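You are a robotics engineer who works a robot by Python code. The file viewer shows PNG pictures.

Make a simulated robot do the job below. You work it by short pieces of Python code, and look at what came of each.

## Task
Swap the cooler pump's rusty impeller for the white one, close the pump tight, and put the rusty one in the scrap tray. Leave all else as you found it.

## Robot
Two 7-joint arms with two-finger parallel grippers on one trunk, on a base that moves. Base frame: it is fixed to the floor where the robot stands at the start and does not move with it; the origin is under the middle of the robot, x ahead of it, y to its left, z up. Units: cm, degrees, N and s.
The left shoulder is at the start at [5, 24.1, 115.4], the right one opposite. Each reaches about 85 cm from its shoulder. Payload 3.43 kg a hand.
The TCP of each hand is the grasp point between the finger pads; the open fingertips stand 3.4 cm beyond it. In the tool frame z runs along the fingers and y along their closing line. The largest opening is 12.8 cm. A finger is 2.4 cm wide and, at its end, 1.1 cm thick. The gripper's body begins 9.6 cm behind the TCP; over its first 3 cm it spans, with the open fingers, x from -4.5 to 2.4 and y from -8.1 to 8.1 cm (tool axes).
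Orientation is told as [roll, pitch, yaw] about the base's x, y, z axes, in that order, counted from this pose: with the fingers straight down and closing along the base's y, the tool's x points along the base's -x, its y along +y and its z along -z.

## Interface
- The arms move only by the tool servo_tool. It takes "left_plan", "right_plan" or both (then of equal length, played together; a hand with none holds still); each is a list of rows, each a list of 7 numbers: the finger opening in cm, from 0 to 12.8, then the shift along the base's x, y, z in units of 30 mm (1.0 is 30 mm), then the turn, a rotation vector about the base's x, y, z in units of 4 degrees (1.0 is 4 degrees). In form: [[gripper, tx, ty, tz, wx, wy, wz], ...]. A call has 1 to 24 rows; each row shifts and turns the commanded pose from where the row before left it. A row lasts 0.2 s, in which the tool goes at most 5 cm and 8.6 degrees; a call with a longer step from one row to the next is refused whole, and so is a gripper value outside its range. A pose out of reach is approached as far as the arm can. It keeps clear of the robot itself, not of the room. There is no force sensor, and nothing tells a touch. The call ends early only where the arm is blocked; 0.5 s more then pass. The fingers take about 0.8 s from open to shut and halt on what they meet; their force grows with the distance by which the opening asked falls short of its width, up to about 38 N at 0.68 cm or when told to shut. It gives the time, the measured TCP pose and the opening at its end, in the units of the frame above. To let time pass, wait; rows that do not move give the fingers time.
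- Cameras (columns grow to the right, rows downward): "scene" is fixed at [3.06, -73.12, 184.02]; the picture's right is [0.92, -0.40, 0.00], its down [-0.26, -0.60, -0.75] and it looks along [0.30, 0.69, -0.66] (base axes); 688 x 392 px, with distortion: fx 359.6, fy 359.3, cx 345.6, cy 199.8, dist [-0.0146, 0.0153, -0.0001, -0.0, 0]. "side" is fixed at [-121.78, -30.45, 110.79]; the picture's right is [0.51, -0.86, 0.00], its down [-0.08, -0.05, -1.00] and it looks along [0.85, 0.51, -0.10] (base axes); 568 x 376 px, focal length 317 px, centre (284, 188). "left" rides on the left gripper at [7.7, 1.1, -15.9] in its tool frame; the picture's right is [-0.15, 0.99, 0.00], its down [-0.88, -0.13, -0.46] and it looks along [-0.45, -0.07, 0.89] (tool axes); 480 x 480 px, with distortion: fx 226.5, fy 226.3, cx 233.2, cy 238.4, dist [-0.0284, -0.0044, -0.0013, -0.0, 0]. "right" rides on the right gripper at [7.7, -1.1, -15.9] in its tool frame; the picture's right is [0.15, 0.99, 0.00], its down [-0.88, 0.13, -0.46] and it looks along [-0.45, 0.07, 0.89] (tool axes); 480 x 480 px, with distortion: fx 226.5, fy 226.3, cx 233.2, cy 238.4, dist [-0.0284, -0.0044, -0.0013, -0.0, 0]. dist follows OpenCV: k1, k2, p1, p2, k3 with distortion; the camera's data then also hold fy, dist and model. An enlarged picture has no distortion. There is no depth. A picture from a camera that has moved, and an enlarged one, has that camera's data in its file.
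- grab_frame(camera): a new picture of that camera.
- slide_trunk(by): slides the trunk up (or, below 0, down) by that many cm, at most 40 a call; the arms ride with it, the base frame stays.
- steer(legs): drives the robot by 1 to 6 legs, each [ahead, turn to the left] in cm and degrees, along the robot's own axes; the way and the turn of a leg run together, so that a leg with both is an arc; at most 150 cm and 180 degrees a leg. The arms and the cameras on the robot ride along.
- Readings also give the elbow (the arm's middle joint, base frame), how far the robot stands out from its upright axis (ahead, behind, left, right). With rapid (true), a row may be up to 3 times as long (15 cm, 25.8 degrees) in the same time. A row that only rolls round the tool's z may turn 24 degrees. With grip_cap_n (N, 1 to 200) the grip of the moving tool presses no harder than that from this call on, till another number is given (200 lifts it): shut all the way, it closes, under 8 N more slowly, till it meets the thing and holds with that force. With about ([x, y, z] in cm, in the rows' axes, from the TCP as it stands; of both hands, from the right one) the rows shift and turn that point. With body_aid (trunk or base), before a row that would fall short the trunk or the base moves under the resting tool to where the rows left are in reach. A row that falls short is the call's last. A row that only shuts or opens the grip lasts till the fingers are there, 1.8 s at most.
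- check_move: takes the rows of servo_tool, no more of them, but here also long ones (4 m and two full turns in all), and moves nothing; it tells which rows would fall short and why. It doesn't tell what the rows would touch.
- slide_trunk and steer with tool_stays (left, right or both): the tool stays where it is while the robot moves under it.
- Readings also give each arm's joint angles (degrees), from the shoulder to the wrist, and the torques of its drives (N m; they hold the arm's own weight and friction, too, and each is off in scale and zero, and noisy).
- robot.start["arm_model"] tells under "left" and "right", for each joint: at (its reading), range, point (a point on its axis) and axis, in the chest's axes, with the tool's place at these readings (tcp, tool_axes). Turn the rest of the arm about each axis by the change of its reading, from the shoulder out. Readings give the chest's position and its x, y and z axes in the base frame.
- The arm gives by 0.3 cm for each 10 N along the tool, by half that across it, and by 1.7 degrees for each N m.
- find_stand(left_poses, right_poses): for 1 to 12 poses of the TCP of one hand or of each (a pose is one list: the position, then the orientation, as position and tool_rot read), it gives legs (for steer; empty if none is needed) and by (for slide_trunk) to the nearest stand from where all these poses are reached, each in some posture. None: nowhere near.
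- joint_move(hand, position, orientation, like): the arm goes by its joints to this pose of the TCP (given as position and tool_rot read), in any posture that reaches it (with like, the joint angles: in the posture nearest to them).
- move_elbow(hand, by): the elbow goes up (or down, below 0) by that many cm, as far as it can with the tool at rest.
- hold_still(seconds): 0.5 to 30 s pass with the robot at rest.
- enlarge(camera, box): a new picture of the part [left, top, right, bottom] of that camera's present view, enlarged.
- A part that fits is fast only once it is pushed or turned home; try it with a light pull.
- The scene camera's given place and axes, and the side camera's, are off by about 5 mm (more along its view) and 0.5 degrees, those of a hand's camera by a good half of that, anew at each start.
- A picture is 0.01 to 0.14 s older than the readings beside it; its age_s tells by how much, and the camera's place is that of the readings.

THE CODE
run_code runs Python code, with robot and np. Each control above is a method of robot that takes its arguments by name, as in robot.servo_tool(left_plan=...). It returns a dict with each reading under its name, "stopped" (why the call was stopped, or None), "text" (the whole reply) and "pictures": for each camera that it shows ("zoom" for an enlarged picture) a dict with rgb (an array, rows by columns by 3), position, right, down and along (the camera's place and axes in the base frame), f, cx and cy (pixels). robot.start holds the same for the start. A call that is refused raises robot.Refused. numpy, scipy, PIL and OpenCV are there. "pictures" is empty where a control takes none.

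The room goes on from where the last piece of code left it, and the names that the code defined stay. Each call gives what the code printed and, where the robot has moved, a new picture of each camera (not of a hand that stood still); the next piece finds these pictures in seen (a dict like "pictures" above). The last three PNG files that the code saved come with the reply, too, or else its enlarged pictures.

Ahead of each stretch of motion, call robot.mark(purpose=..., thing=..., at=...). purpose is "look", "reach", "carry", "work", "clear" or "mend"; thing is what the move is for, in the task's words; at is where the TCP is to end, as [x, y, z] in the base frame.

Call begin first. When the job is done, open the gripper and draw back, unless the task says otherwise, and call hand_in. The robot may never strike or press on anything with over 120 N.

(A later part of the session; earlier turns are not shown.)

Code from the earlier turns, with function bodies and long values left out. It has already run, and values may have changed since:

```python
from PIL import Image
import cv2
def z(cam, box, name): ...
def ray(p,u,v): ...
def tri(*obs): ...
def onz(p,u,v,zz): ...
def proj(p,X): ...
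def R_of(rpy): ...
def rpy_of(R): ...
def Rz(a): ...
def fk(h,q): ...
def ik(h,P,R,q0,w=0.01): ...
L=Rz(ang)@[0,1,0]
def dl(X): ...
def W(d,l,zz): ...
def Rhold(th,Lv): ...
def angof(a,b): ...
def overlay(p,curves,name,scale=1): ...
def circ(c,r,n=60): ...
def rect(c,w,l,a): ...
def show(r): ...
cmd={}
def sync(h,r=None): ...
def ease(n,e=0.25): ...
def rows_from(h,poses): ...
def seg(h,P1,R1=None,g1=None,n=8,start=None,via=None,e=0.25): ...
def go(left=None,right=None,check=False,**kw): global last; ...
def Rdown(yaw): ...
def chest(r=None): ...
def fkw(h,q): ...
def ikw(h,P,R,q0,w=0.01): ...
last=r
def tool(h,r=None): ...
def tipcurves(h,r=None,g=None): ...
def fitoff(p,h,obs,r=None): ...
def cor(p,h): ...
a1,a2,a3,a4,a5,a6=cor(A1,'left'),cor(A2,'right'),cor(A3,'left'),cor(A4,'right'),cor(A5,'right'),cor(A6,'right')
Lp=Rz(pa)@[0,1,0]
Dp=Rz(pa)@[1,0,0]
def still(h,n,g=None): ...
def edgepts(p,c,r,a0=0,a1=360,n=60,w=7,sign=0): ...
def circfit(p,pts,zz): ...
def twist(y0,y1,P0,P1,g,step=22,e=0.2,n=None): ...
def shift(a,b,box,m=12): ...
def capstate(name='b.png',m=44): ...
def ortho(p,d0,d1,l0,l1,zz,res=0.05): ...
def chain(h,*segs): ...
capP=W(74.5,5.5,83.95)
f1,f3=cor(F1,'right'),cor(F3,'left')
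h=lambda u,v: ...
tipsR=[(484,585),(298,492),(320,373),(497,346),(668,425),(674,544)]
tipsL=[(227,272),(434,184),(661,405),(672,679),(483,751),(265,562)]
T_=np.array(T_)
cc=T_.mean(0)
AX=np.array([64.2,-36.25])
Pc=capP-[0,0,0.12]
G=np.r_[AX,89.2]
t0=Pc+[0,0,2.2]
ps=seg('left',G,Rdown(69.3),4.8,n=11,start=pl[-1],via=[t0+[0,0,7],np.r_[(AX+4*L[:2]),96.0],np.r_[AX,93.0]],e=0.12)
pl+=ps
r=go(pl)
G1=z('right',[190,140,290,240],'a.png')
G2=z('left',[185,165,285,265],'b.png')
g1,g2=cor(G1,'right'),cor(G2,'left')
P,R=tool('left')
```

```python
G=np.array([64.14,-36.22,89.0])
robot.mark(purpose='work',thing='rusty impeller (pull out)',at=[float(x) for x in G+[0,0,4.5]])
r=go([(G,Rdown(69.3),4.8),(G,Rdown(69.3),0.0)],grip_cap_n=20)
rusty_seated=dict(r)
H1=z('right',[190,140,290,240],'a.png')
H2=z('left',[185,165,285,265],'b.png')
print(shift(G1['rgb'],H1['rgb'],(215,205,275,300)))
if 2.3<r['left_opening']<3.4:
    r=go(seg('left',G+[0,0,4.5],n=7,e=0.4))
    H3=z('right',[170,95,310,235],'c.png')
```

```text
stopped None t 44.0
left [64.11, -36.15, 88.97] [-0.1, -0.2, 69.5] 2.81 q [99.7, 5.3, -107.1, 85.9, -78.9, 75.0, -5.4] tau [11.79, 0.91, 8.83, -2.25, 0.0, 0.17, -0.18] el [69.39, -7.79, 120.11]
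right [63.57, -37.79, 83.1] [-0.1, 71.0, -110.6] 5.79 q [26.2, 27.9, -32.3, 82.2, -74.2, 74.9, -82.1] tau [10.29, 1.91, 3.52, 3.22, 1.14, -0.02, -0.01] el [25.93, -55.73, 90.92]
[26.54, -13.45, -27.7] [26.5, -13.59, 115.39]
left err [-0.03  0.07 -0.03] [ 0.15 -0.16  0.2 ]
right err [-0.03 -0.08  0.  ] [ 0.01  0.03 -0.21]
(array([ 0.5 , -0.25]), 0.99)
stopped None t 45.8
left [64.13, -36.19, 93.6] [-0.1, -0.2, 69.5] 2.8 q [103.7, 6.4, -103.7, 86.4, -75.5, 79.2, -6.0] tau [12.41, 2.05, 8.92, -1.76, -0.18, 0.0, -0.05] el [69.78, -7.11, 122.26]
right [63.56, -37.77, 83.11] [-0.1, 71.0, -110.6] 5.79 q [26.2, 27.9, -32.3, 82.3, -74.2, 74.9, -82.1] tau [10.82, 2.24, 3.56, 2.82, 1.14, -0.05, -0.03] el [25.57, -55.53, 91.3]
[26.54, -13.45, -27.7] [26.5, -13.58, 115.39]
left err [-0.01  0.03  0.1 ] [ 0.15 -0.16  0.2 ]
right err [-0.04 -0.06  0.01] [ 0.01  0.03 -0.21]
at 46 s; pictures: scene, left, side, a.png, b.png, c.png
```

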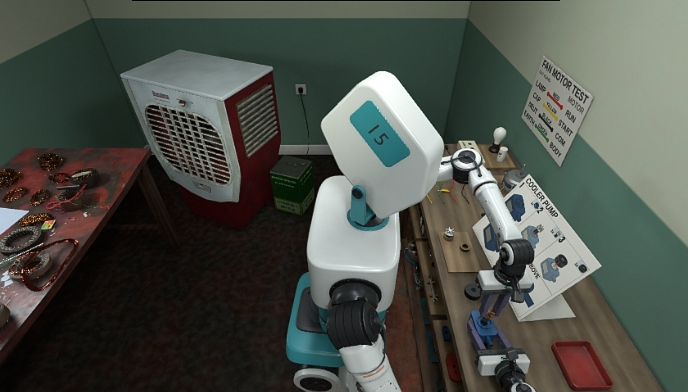

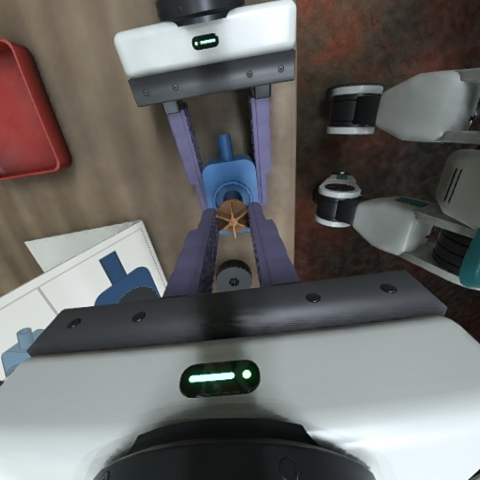

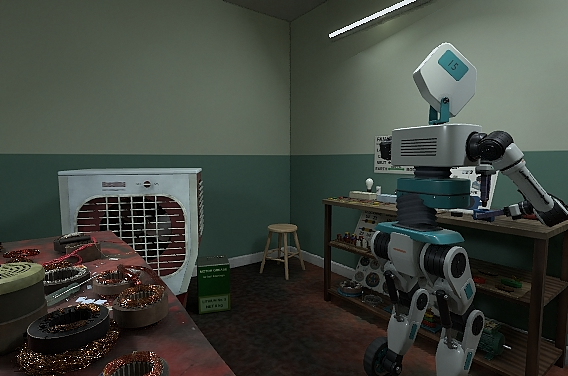

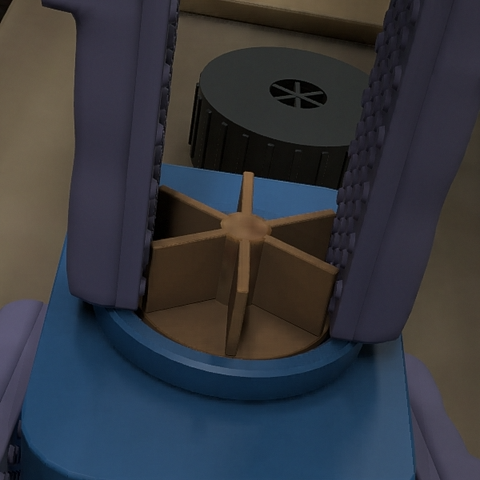

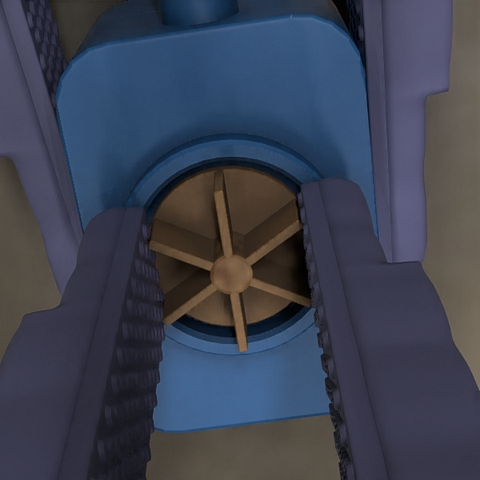

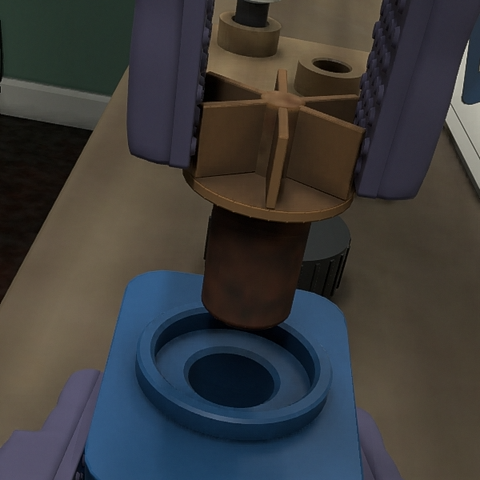

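```python
h3=cor(H3,'right')
H4=z('left',[185,165,285,265],'b.png');h4=cor(H4,'left')
print('in hand shift',shift(H2['rgb'],H4['rgb'],(200,235,270,310)))
ax=np.array([64.27,-36.27])
def zat(p,u,v,xy):
    o,d=ray(p,u,v);t=((np.array(xy)-o[:2])@d[:2])/(d[:2]@d[:2]);X=o+t*d;return X
print('hub',zat(h3,283,101,ax),'shaft bottom near edge',zat(h3,243,329,ax-0.9*Lp[:2]),'disc',zat(h3,262,219,ax-1.7*Lp[:2]))
print('bore',zat(h3,231,376,ax),'neck',zat(h3,233,366,ax))
for a,b,zz in [((203,290),(294,305),None)]:
    X1=zat(h3,*a,ax-0.9*Dp[:2]);X2=zat(h3,*b,ax+0.9*Dp[:2]);print('shaft d',(X2-X1)@Dp)
X1=zat(h3,189,374,ax-0.9*Dp[:2]);X2=zat(h3,274,386,ax+0.9*Dp[:2]);print('bore d',(X2-X1)@Dp)
X1=zat(h3,182,370,ax-1.1*Dp[:2]);X2=zat(h3,281,384,ax+1.1*Dp[:2]);print('chamfer d',(X2-X1)@Dp)
wc=onz(a3,455,151,85.5)
for uv in [(446,120),(418,160),(431,188),(466,180)]:
    X=onz(a3,*uv,85.5);print(np.linalg.norm(X-wc),angof(wc,X)%60)
H5=z('right',[220,75,290,145],'c.png')
overlay(h3,[circ([ax[0],ax[1],85.55],2.15),circ([ax[0],ax[1],85.0],1.1),circ([ax[0],ax[1],86.8],0.9)],'a.png',2)
```

```text
in hand shift (array([0., 0.]), 1.0)
hub [ 64.16 -36.22  90.99] shaft bottom near edge [ 63.85 -37.06  86.92] disc [ 63.47 -37.76  89.66]
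bore [ 64.17 -36.22  85.03] neck [ 64.17 -36.22  85.31]
shaft d 1.9278343985628372
bore d 1.9684903804157687
chamfer d 2.2861673917529943
1.5596883606211527 4.717570930329657
1.5361388379462195 7.434558658938727
1.5106889468527103 11.051677335436267
1.589505674125864 7.962462862686696
at 46 s; pictures: b.png, c.png, a.png
```

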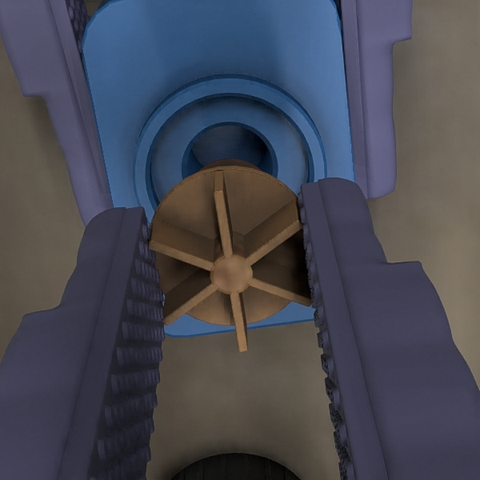

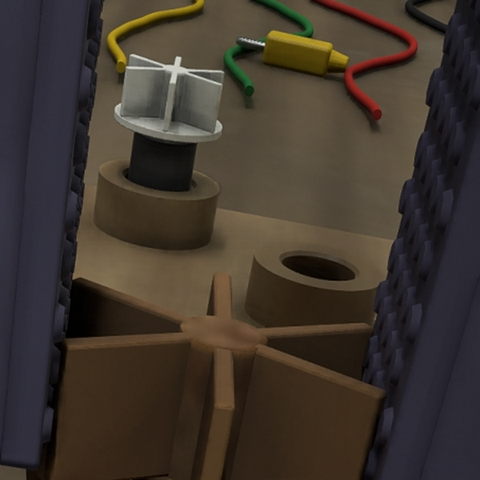

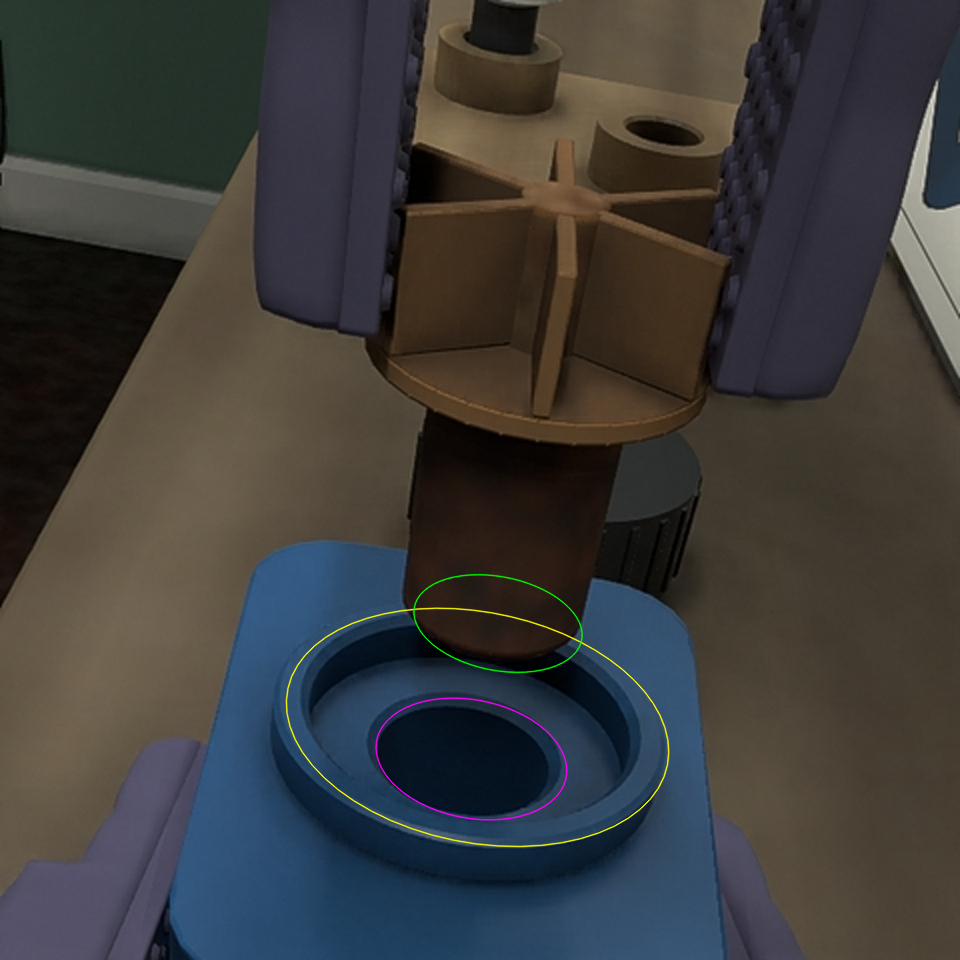

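```python
ringxy=np.array([79.98,-7.57])
P0=cmd['left'][0].copy()
robot.mark(purpose='carry',thing='rusty impeller (to the spare ring)',at=[79.98,-7.57,87.7])
Hv=np.r_[ringxy,92.2]
pl=seg('left',Hv,Rdown(69.3),0.0,n=13,via=[P0+3*L+[0,0,2],Hv-3*L+[0,0,3]],e=0.25)
r=go(pl)
I1=z('left',[185,165,285,265],'a.png')
I2=z('right',[225,65,300,140],'b.png')
I3=z('scene',[438,215,480,257],'c.png')
```

```text
stopped None t 48.8
left [79.94, -7.46, 92.09] [-0.1, -0.3, 69.4] 2.8 q [108.3, 58.3, -112.5, 105.8, -82.8, 81.0, -38.0] tau [9.61, -2.4, 9.24, -1.02, 0.03, 0.17, -0.09] el [68.59, 20.12, 120.29]
right [63.56, -37.77, 83.11] [-0.1, 71.0, -110.6] 5.79 q [26.3, 27.9, -32.3, 82.5, -74.2, 74.9, -81.7] tau [10.66, 2.35, 3.59, 2.9, 1.14, -0.16, -0.02] el [25.83, -55.58, 91.18]
[26.54, -13.45, -27.7] [26.43, -13.56, 115.22]
left err [-0.04  0.11 -0.11] [ 0.25 -0.2   0.1 ]
right err [-0.04 -0.06  0.01] [ 0.01  0.03 -0.21]
at 49 s; pictures: scene, left, side, a.png, b.png, c.png
```

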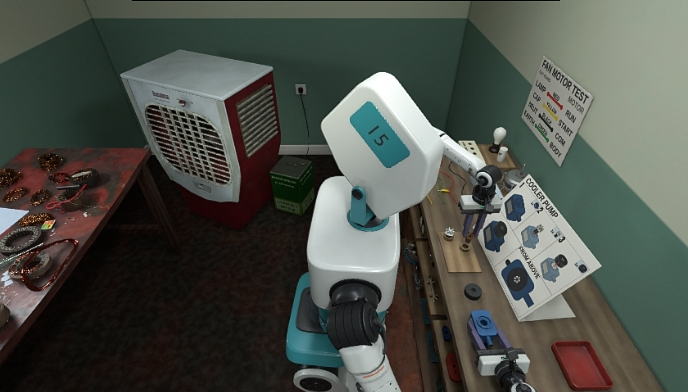

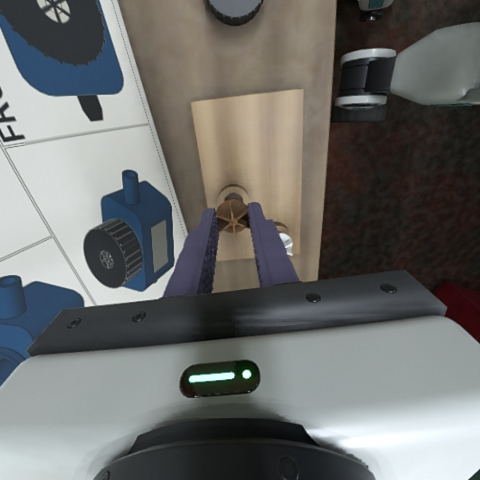

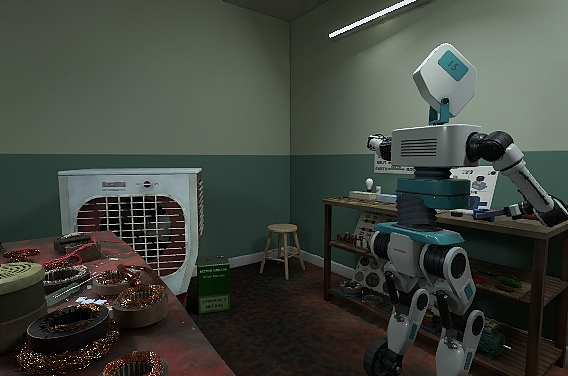

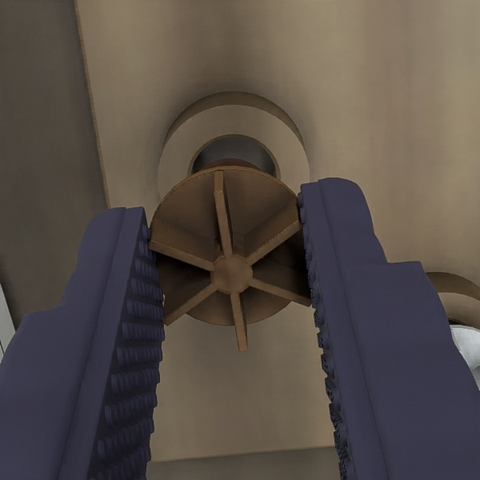

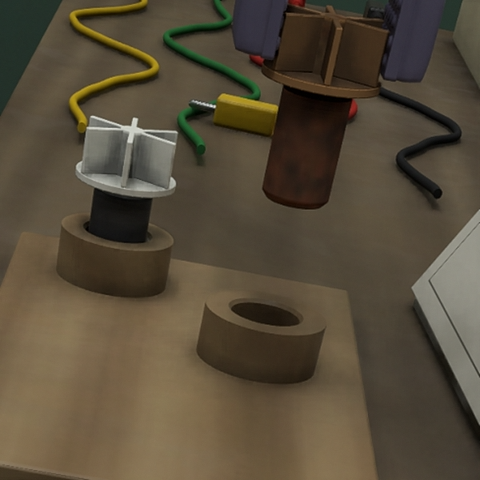

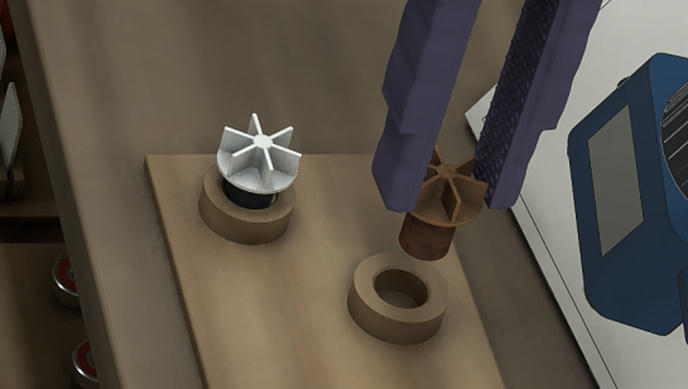

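```python
i1,i2=cor(I1,'left'),cor(I2,'right')
hub,e=tri((i1,231.5,273),(i2,336,17));print('hub',hub,e)
# ring centre in the right view, and by circle fit in the left view at several heights
for zz in (82.0,82.3,82.6):
    c=np.r_[ringxy,zz]
    f_,e_=circfit(i1,edgepts(i1,c,1.2,a0=180,a1=320,n=40,w=6),zz)
    f2,e2=circfit(i1,edgepts(i1,c,1.9,a0=170,a1=330,n=40,w=6),zz)
    print(zz,'L hole',f_,round(e_,3),'L outer',f2,round(e2,3),'R',onz(i2,265,312,zz))
print('shaft bottom from right',zat(i2,296,195,hub[:2]))
P,R=tool('left');print(P)
overlay(i1,[circ(np.r_[ringxy,82.3],1.2),circ(np.r_[ringxy,82.3],1.9),circ(hub-[0,0,4.1],0.95),circ(hub-[0,0,1.2],1.65)],'a.png',2)
overlay(i2,[circ(np.r_[ringxy,82.3],1.2),circ(np.r_[ringxy,82.3],1.9),circ(hub-[0,0,4.1],0.95),circ(hub-[0,0,1.2],1.65)],'b.png',2)
```

```text
hub [79.98 -7.52 89.65] [0.2, 0.2]
82.0 L hole [80.14 -6.77  1.87] 0.003 L outer [80.06 -7.57  1.89] 0.077 R [80.75 -6.25 82.  ]
82.3 L hole [80.09 -6.88  1.83] 0.004 L outer [80.04 -7.46  1.88] 0.016 R [80.26 -7.19 82.3 ]
82.6 L hole [80.04 -7.03  1.74] 0.006 L outer [80.01 -7.58  1.82] 0.028 R [79.77 -8.12 82.6 ]
shaft bottom from right [80.17 -7.63 85.53]
[79.94 -7.46 92.09]
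at 49 s; pictures: a.png, b.png
```

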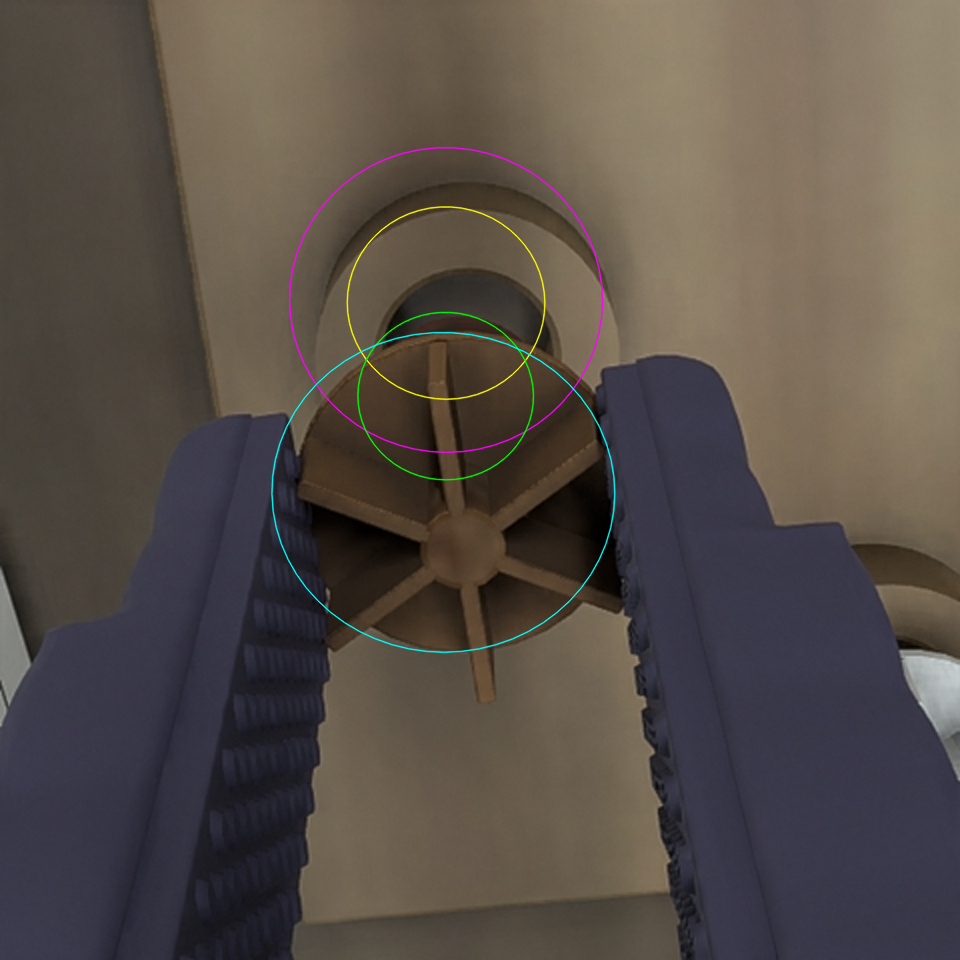

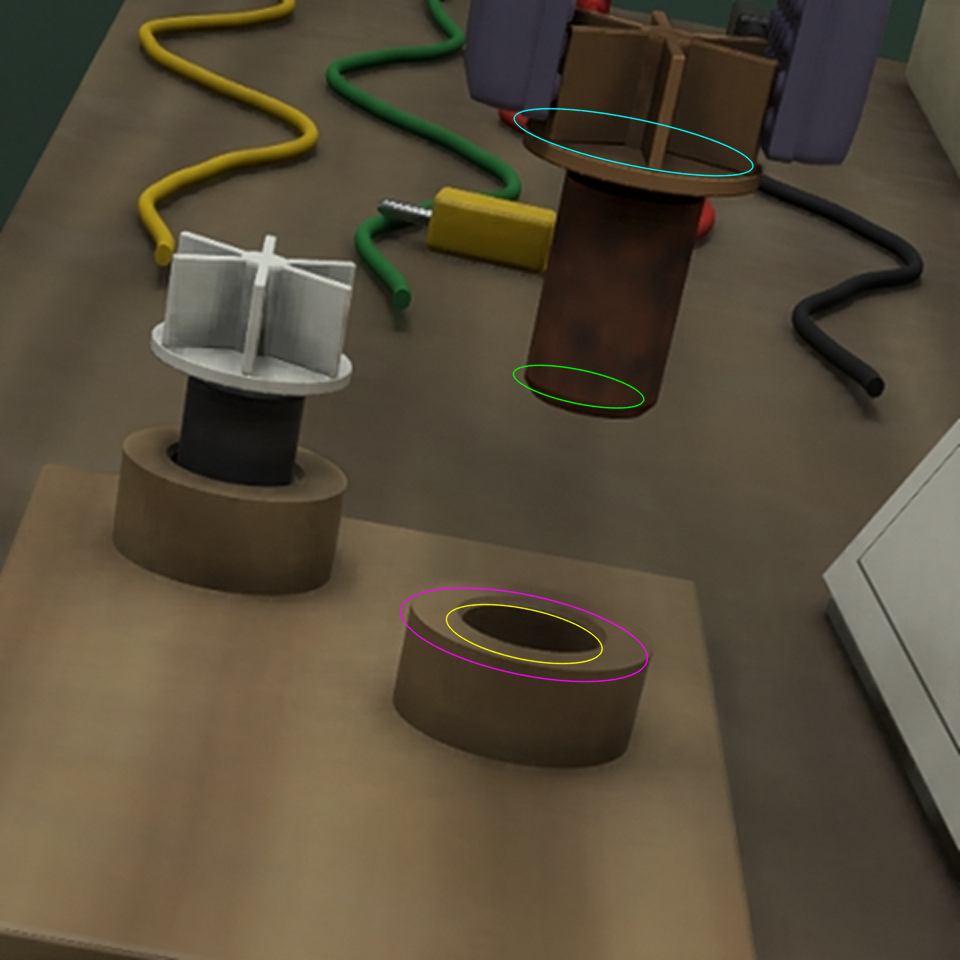

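```python
ring,e=tri((i1,*h(467,359)),(i2,265,312));print(ring,e)
print('left only: hub',onz(i1,231.5,273,hub[2]),'ring',onz(i1,*h(467,359),ring[2]))
print('right only',zat(i2,336,17,hub[:2]),zat(i2,265,312,ring[:2]))
print('diff',dl(ring-hub))
c=onz(i1,*h(467,359),ring[2])
print(circfit(i1,edgepts(i1,c,1.85,a0=170,a1=330,n=40,w=4),ring[2]))
# in-hand axis check with the earlier pump picture (known to be coaxial)
hb,e=tri((h4,231.5,273),(h3,283,101));print(hb,e)
for zz in (85.3,):
    f_,e_=circfit(h4,edgepts(h4,np.r_[hb[:2],zz],2.13,a0=170,a1=330,n=40,w=6),zz);print(f_,e_,onz(h4,231.5,273,hb[2]))
```

```text
[80.24 -6.9  82.23] [0.16, 0.16]
left only: hub [79.81 -7.43 89.65] ring [80.1  -6.82 82.23]
right only [80.16 -7.62 89.66] [80.37 -6.97 82.23]
diff [-0.01  0.68 -7.42]
(array([80.1 , -6.81,  1.87]), np.float64(0.0026683029180449847))
[ 64.02 -36.16  90.99] [0.16, 0.16]
[ 63.95 -36.41   1.96] 0.02419872011263957 [ 63.87 -36.1   90.99]
at 49 s; pictures: none, as the robot has not moved
```

```python
Q=np.array([80.23,-6.86,89.1])
r=go(seg('left',Q,n=4,via=[Q+[0,0,1.5]]))
I4=z('left',[185,165,285,265],'a.png')
I5=z('right',[225,65,300,140],'b.png')
i4,i5=cor(I4,'left'),cor(I5,'right')
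P,R=tool('left')
hubL=onz(i4,231.5,273,P[2]-2.44);print(hubL)
overlay(i4,[circ(np.r_[hubL[:2],82.23],1.87)],'a.png',2)
```

```text
stopped None t 50.1
left [80.27, -6.86, 89.12] [-0.1, -0.2, 69.5] 2.8 q [104.8, 59.0, -113.6, 105.5, -85.6, 77.7, -38.5] tau [10.11, -1.13, 9.21, -0.75, -0.02, 0.15, -0.11] el [69.16, 20.4, 118.78]
right [63.56, -37.78, 83.1] [-0.1, 71.0, -110.6] 5.79 q [26.3, 27.9, -32.3, 82.5, -74.1, 74.9, -81.8] tau [11.1, 1.49, 3.5, 2.64, 1.07, 0.0, 0.12] el [25.83, -55.58, 91.18]
[26.54, -13.45, -27.7] [26.43, -13.55, 115.22]
left err [0.04 0.   0.02] [ 0.15 -0.16  0.2 ]
right err [-0.04 -0.07  0.  ] [ 0.01  0.03 -0.21]
[79.98 -6.93 86.68]
at 50 s; pictures: scene, left, side, b.png, a.png
```

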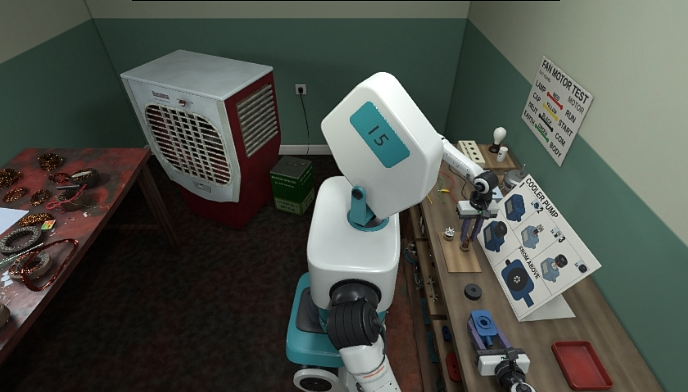

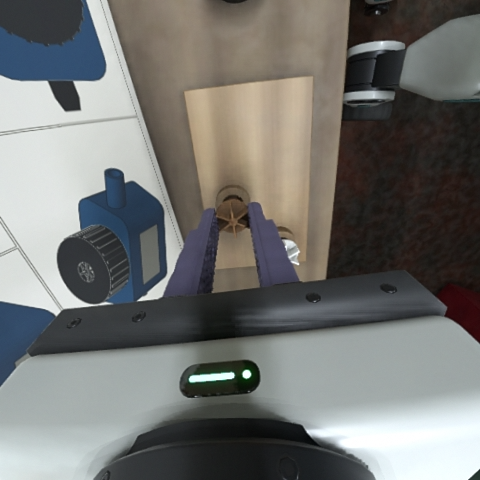

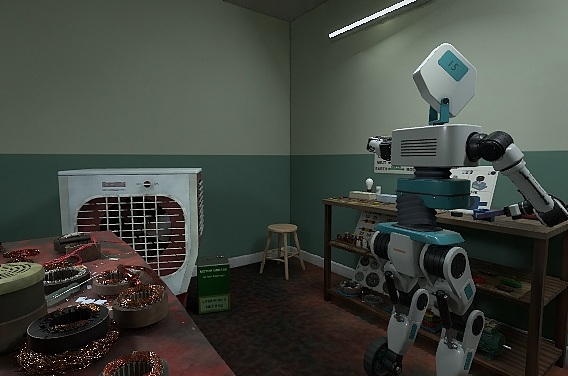

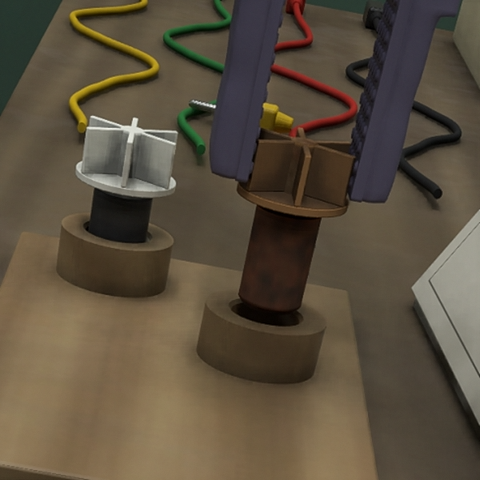

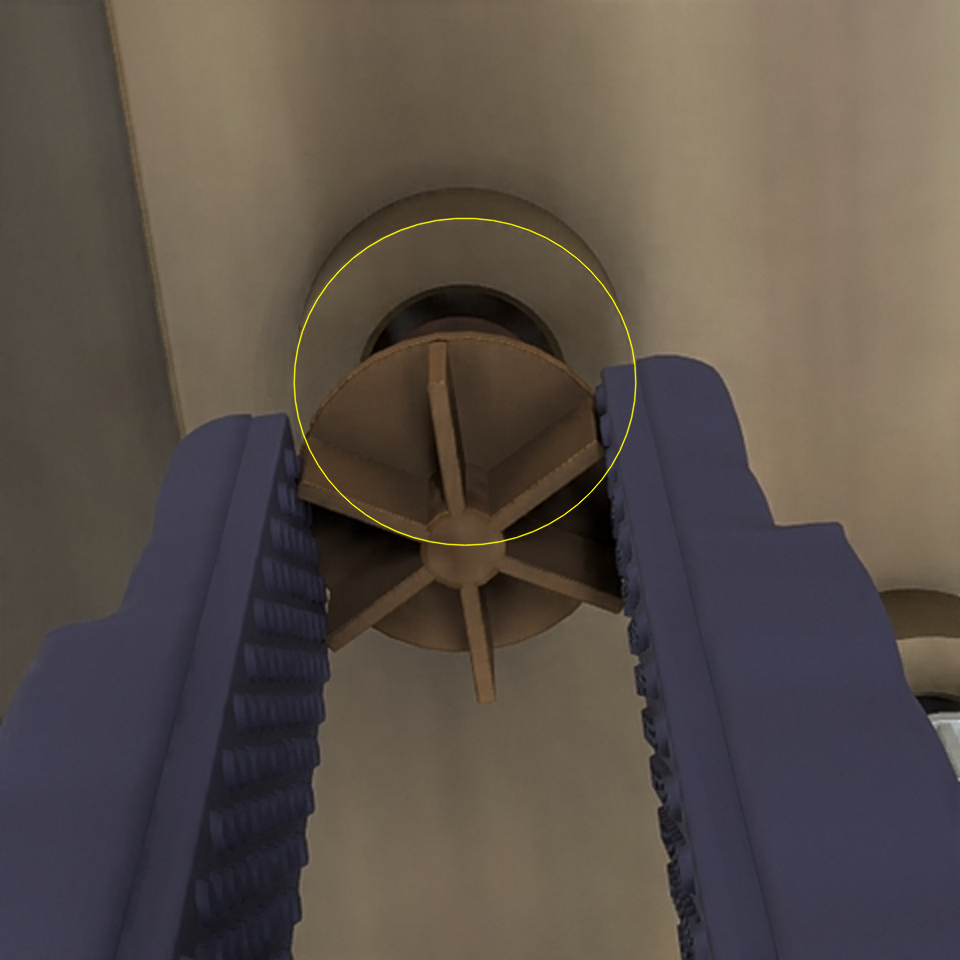

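```python
Q=np.array([80.21,-6.85,87.7])
r=go(seg('left',Q,n=4))
I6=z('right',[225,65,300,140],'a.png')
I7=z('left',[220,170,340,290],'b.png')
i6,i7=cor(I6,'right'),cor(I7,'left')
print('in hand',shift(H2['rgb'],z('left',[185,165,285,265],'c.png')['rgb'],(200,235,270,310)))
```

```text
stopped None t 51.3
left [80.16, -6.88, 87.66] [-0.1, -0.2, 69.5] 2.8 q [103.2, 58.7, -114.0, 105.1, -86.8, 76.0, -38.5] tau [9.42, -1.26, 8.84, -0.91, -0.23, 0.09, -0.08] el [69.29, 20.3, 118.52]
right [63.56, -37.78, 83.1] [-0.1, 71.0, -110.6] 5.79 q [26.3, 27.9, -32.3, 82.5, -74.1, 74.9, -81.8] tau [11.01, 1.66, 3.56, 2.71, 1.06, 0.0, 0.13] el [25.83, -55.58, 91.18]
[26.54, -13.45, -27.7] [26.43, -13.55, 115.22]
left err [-0.05 -0.03 -0.04] [ 0.15 -0.16  0.2 ]
right err [-0.04 -0.07  0.  ] [ 0.01  0.03 -0.21]
in hand (array([ 0.  , -0.25]), 0.92)
at 51 s; pictures: scene, left, side, a.png, b.png, c.png
```

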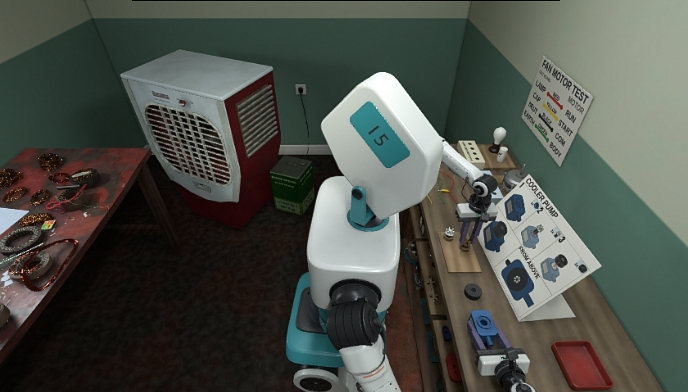

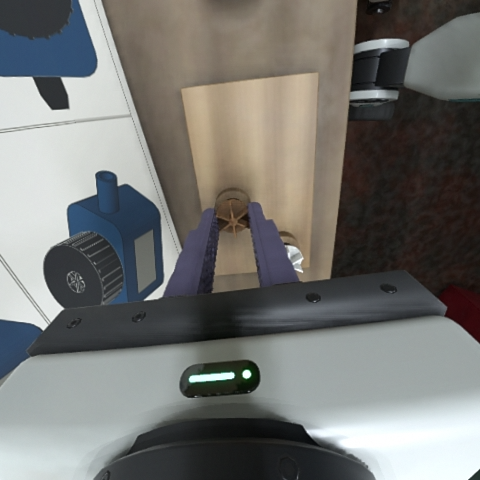

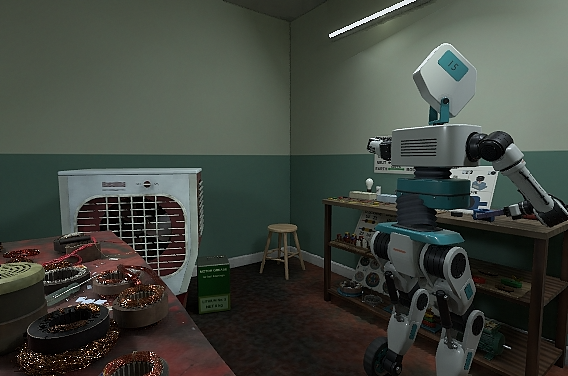

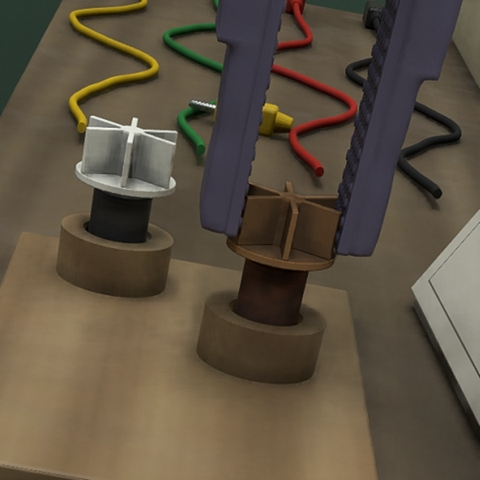

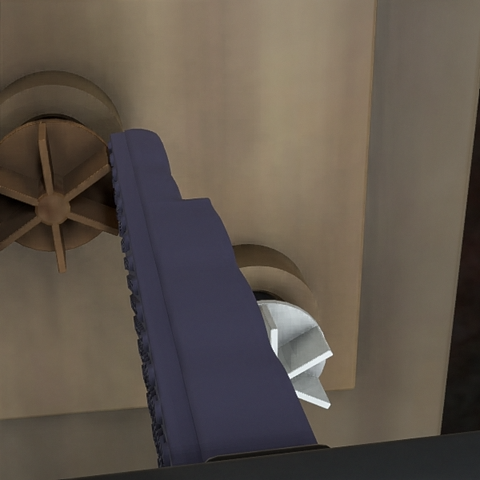

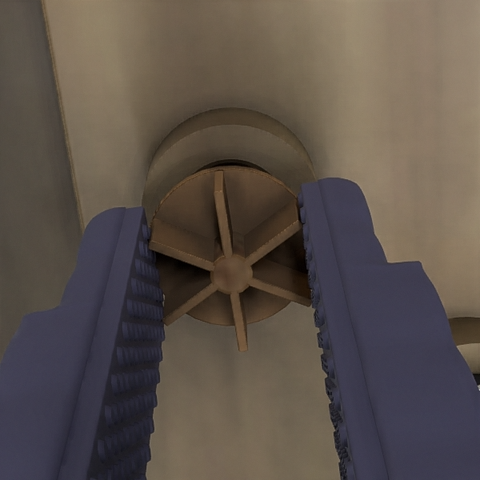

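```python
P,R=tool('left');zh=P[2]-2.44
hr=onz(i7,52,207,zh);print('rusty hub L',hr,'TCP',P)
t1,t2=onz(i7,331,353,zh),onz(i7,329,406,zh);print(t1,t2,np.linalg.norm(t1-t2),angof(t1,t2))
m=(t1+t2)/2;u=(t2-t1)/np.linalg.norm(t2-t1);nrm=np.array([u[1],-u[0],0]);wc=m+nrm*1.6*np.cos(np.radians(30));print('white L',wc,wc-hr)
X=zat(i6,290,196,hr[:2]);print('right',X,onz(i6,133,130,X[2])-X)
I8=z('scene',[438,215,480,257],'c.png')
print('scene',onz(I3,262,142,84.2)-onz(I3,402,285,84.2-3.0))
ts=np.array([onz(I3,*uv,84.2) for uv in [(254,114),(292,127),(301,154),(269,168),(232,154),(224,128)]]);cc=ts.mean(0);print(np.degrees(np.arctan2(ts[:,1]-cc[1],ts[:,0]-cc[0]))%60)
```

```text
rusty hub L [80.07 -6.84 85.22] TCP [80.16 -6.88 87.66]
[76.05 -0.28 85.22] [76.65  1.16 85.22] 1.5574208241642113 67.28591034346387
white L [77.63 -0.09 85.22] [-2.45  6.75  0.  ]
right [80.33 -6.97 85.36] [-2.77  5.93  0.  ]
scene [-2.63  6.91  3.  ]
[6.05 5.45 8.54 4.39 4.81 8.95]
at 51 s; pictures: c.png
```

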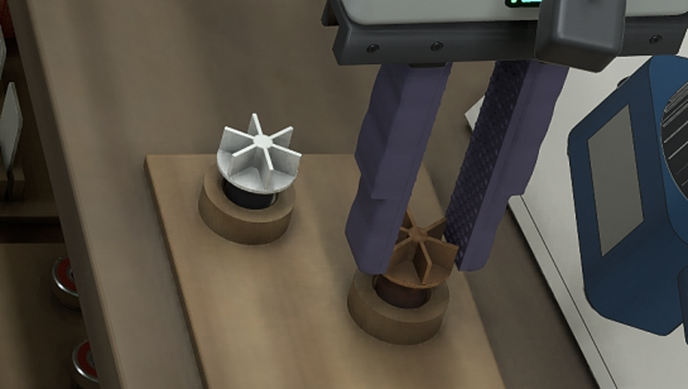

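```python
Q=cmd['left'][0].copy();rusty_tcp=np.array(last['left_position'])
robot.mark(purpose='clear',thing='rusty impeller',at=[float(x) for x in Q+[0,0,1.8]])
r=go([(Q,Rdown(69.3),4.8)])
Wt=np.array([77.68,-0.12,87.7])
robot.mark(purpose='reach',thing='white impeller',at=[float(x) for x in Wt])
pl=[(Q+[0,0,0.8],Rdown(69.3),4.8)]
pl+=seg('left',Wt,Rdown(67),4.8,n=8,start=pl[-1],via=[Q+[0,0,4.5],Wt+[0,0,4.0],Wt+[0,0,2.5]],e=0.15)
print(np.array([dl(p[0]) for p in pl]))
r=go(pl)
J1=z('left',[185,165,285,265],'a.png')
J2=z('right',[215,60,290,135],'b.png')
```

```text
stopped None t 52.0
left [80.16, -6.88, 87.65] [-0.1, -0.2, 69.5] 4.8 q [103.1, 58.7, -114.0, 105.1, -86.8, 76.0, -38.5] tau [9.84, -1.59, 8.79, -0.82, -0.06, 0.09, -0.1] el [69.29, 20.3, 118.52]
right [63.57, -37.78, 83.1] [-0.1, 71.0, -110.6] 5.79 q [26.3, 27.9, -32.3, 82.5, -74.1, 74.9, -81.8] tau [11.17, 1.89, 3.42, 2.92, 0.89, -0.03, 0.16] el [25.83, -55.58, 91.18]
[26.54, -13.45, -27.7] [26.43, -13.55, 115.22]
left err [-0.05 -0.03 -0.05] [ 0.15 -0.16  0.2 ]
right err [-0.03 -0.07  0.  ] [ 0.01  0.03 -0.21]
[[76.51 25.04 88.5 ]
 [76.29 25.26 89.65]
 [75.4  26.2  90.7 ]
 [74.22 27.44 91.11]
 [73.1  28.61 91.  ]
 [72.25 29.51 90.49]
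 [71.74 30.04 89.65]
 [71.57 30.23 88.56]
 [71.55 30.24 87.7 ]]
stopped None t 54.3
left [77.53, -0.06, 87.64] [0.0, 0.2, 67.4] 4.8 q [106.9, 72.9, -117.2, 115.0, -90.2, 77.8, -44.2] tau [7.53, -1.69, 8.38, 0.03, -0.12, -0.01, -0.07] el [64.95, 26.36, 117.26]
right [63.56, -37.77, 83.1] [-0.1, 71.0, -110.6] 5.79 q [26.3, 28.0, -32.4, 82.5, -74.1, 74.8, -81.9] tau [10.58, 1.27, 3.94, 2.79, 1.18, -0.06, 0.0] el [25.83, -55.58, 91.18]
[26.54, -13.45, -27.7] [26.42, -13.55, 115.25]
left err [-0.15  0.06 -0.06] [-0.18  0.08  0.4 ]
right err [-0.04 -0.06  0.  ] [ 0.01  0.03 -0.21]
at 54 s; pictures: scene, left, side, a.png, b.png
```

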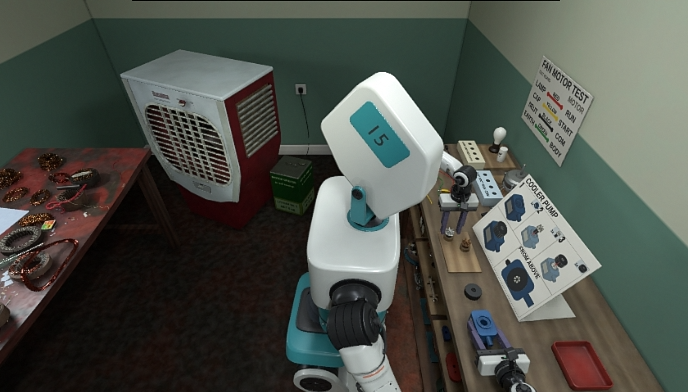

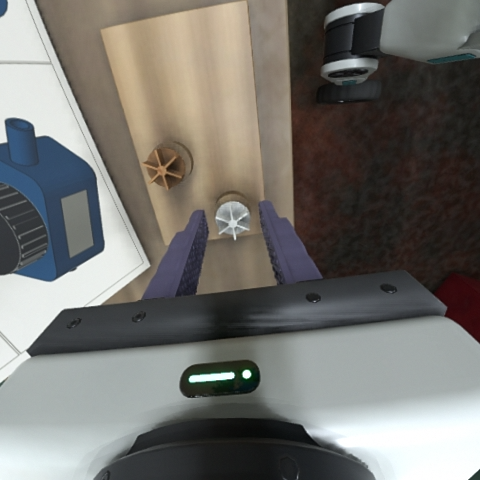

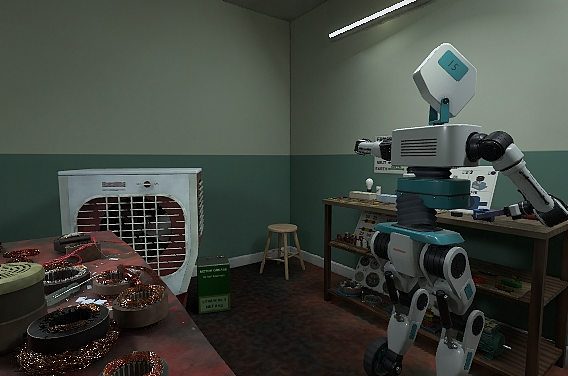

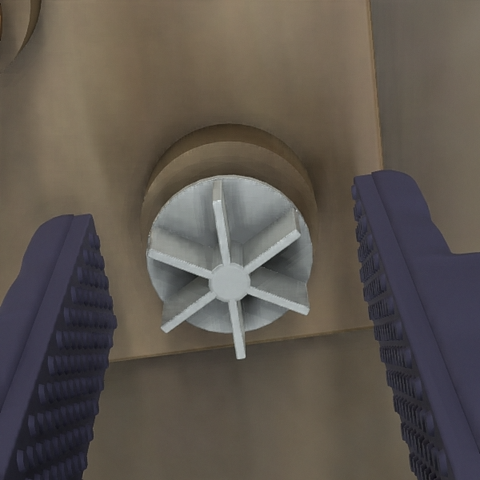

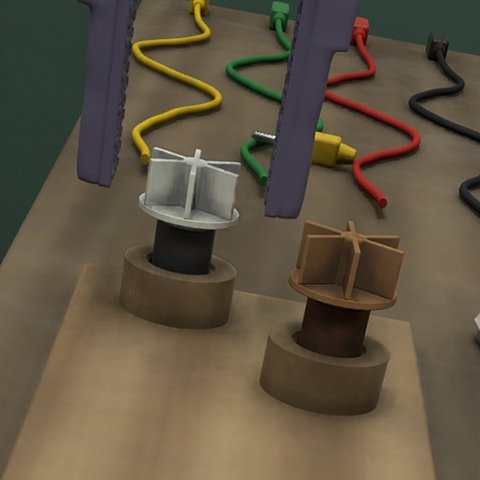

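```python
Wt=cmd['left'][0]+0.2*L+[0,0,-0.14]
r=go([(Wt,Rdown(67),4.8),(Wt,Rdown(67),0.0)],grip_cap_n=20)
J3=z('left',[185,165,285,265],'a.png')
white_pick=dict(r)
if 2.5<r['left_opening']<3.1:
    Hv=np.array([64.12,-36.17,93.6])
    robot.mark(purpose='carry',thing='white impeller (to the pump)',at=[64.12,-36.17,89.0])
    t0=Wt+[0,0,2.2]
    pl=[(Wt+[0,0,0.4],Rdown(67),0.0),(Wt+[0,0,1.2],Rdown(67),0.0),(t0,Rdown(67),0.0)]
    pl+=seg('left',Hv,Rdown(69.3),0.0,n=16,start=pl[-1],via=[t0+[0,0,7],t0-8*L+[0,0,6],Hv+6*L+[0,0,2.5],Hv+[0,0,1.5]],e=0.15)
    print(np.array([dl(p[0]) for p in pl]))
    r=go(pl)
    J4=z('left',[185,165,285,265],'b.png')
    J5=z('right',[170,95,310,235],'c.png')
```

```text
stopped None t 55.8
left [77.56, -0.05, 87.49] [0.0, 0.2, 67.3] 2.81 q [106.5, 72.9, -117.2, 114.8, -90.3, 77.6, -44.5] tau [7.36, -2.42, 8.49, -0.39, -0.04, 0.13, -0.11] el [64.95, 26.36, 117.26]
right [63.56, -37.77, 83.1] [-0.1, 71.0, -110.6] 5.79 q [26.3, 28.0, -32.4, 82.5, -74.1, 74.8, -81.9] tau [10.86, 1.63, 3.8, 2.56, 1.18, -0.03, 0.04] el [25.83, -55.58, 91.18]
[26.54, -13.45, -27.7] [26.43, -13.55, 115.25]
left err [-0.2  -0.11 -0.07] [-0.18  0.08  0.3 ]
right err [-0.04 -0.06  0.  ] [ 0.01  0.03 -0.21]
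[[71.55 30.44 87.96]
 [71.55 30.44 88.76]
 [71.55 30.44 89.76]
 [71.55 30.36 90.78]
 [71.56 29.73 92.35]
 [71.6  28.2  93.64]
 [71.68 25.82 94.53]
 [71.8  22.69 95.1 ]
 [71.96 18.95 95.45]
 [72.15 14.81 95.62]
 [72.35 10.48 95.66]
 [72.56  6.19 95.61]
 [72.74  2.18 95.47]
 [72.9  -1.36 95.26]
 [73.03 -4.24 94.99]
 [73.11 -6.36 94.64]
 [73.15 -7.67 94.24]
 [73.16 -8.18 93.83]
 [73.16 -8.24 93.6 ]]
stopped None t 60.0
left [64.05, -36.32, 93.61] [0.1, -0.3, 69.4] 2.81 q [103.7, 6.1, -103.4, 86.0, -75.2, 79.6, -6.3] tau [12.74, 2.02, 9.17, -1.91, -0.1, 0.04, -0.12] el [69.4, -7.49, 122.22]
right [63.57, -37.77, 83.1] [-0.1, 71.0, -110.6] 5.79 q [26.3, 27.9, -32.4, 82.4, -74.1, 74.8, -82.0] tau [11.42, 1.96, 3.39, 2.91, 0.86, -0.04, 0.22] el [25.91, -55.71, 91.16]
[26.54, -13.45, -27.7] [26.58, -13.5, 115.33]
left err [-0.07 -0.15  0.01] [ 0.32 -0.01  0.1 ]
right err [-0.03 -0.06  0.  ] [ 0.01  0.03 -0.21]
at 60 s; pictures: scene, left, side, a.png, b.png, c.png
```

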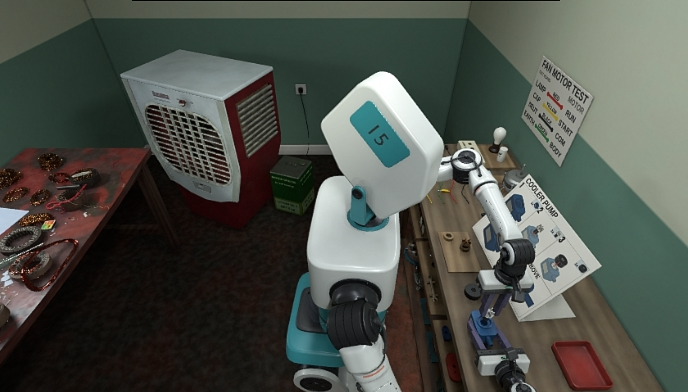

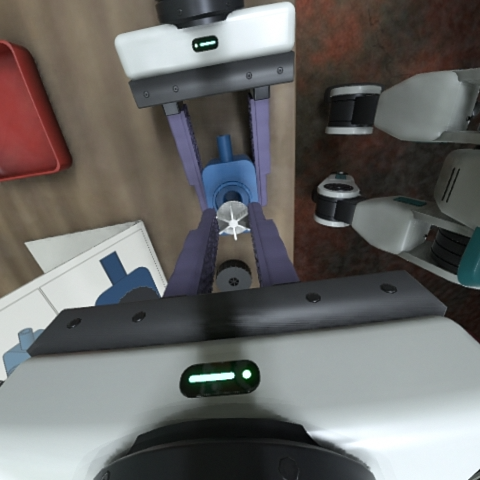

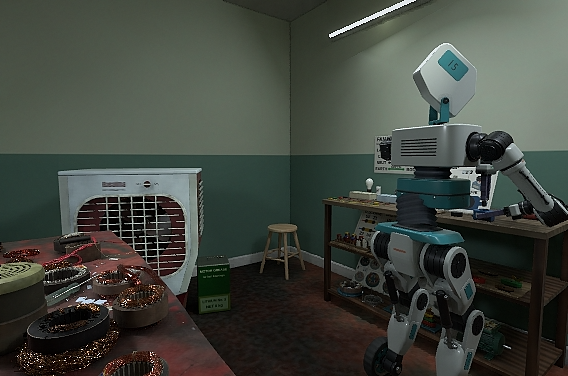

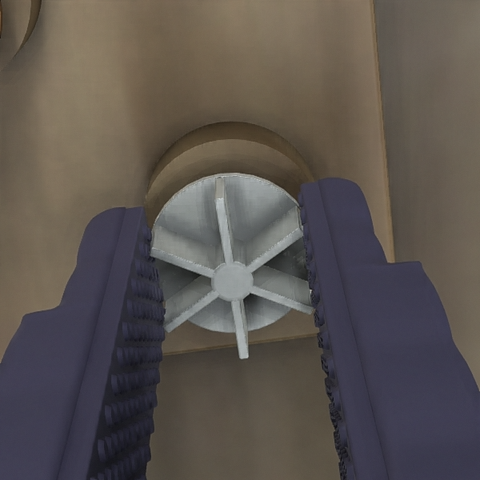

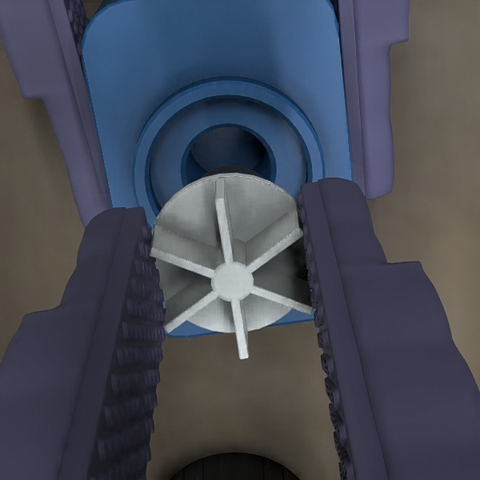

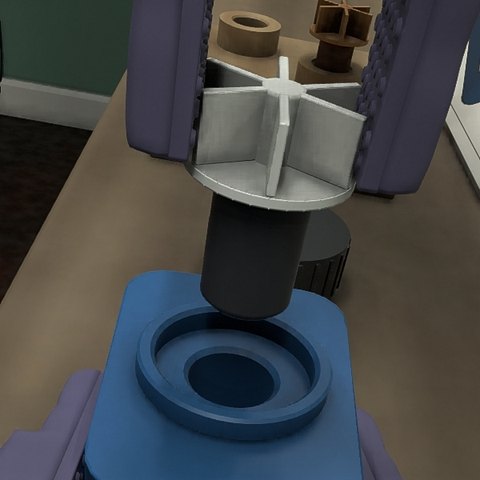

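```python
def side_by_side(a,b,box,name,k=4,gain=1.0):
    x0,y0,x1,y1=box
    ims=[cv2.resize(p['rgb'][y0:y1,x0:x1],None,fx=k,fy=k,interpolation=cv2.INTER_CUBIC) for p in (a,b)]
    im=np.hstack(ims).astype(float);im=(255*(im/255)**(1/gain)).astype(np.uint8)
    Image.fromarray(im).save(name)
side_by_side(H4,J4,(160,100,310,220),'a.png',gain=1.8)
side_by_side(H3,J5,(170,270,320,420),'b.png',gain=1.8)
j4,j5=cor(J4,'left'),cor(J5,'right')
print('pump in left view',shift(H4['rgb'],J4['rgb'],(150,65,310,125)),'in right',shift(H3['rgb'],J5['rgb'],(140,380,330,450)))
# use the rusty pair's camera poses for both, so only the picture shifts count
s=shift(H4['rgb'],J4['rgb'],(150,65,310,125))[0]
print('hub r',tri((h4,231.5,273),(h3,283,101)),'w',tri((h4,233-s[0],280.5-s[1]),(h3,284,87)))
```

```text
pump in left view (array([-1.25,  2.25]), 0.98) in right (array([0., 0.]), 1.0)
hub r (array([ 64.02, -36.16,  90.99]), [0.16, 0.16]) w (array([ 63.99, -36.13,  91.21]), [0.17, 0.17])
at 60 s; pictures: a.png, b.png
```

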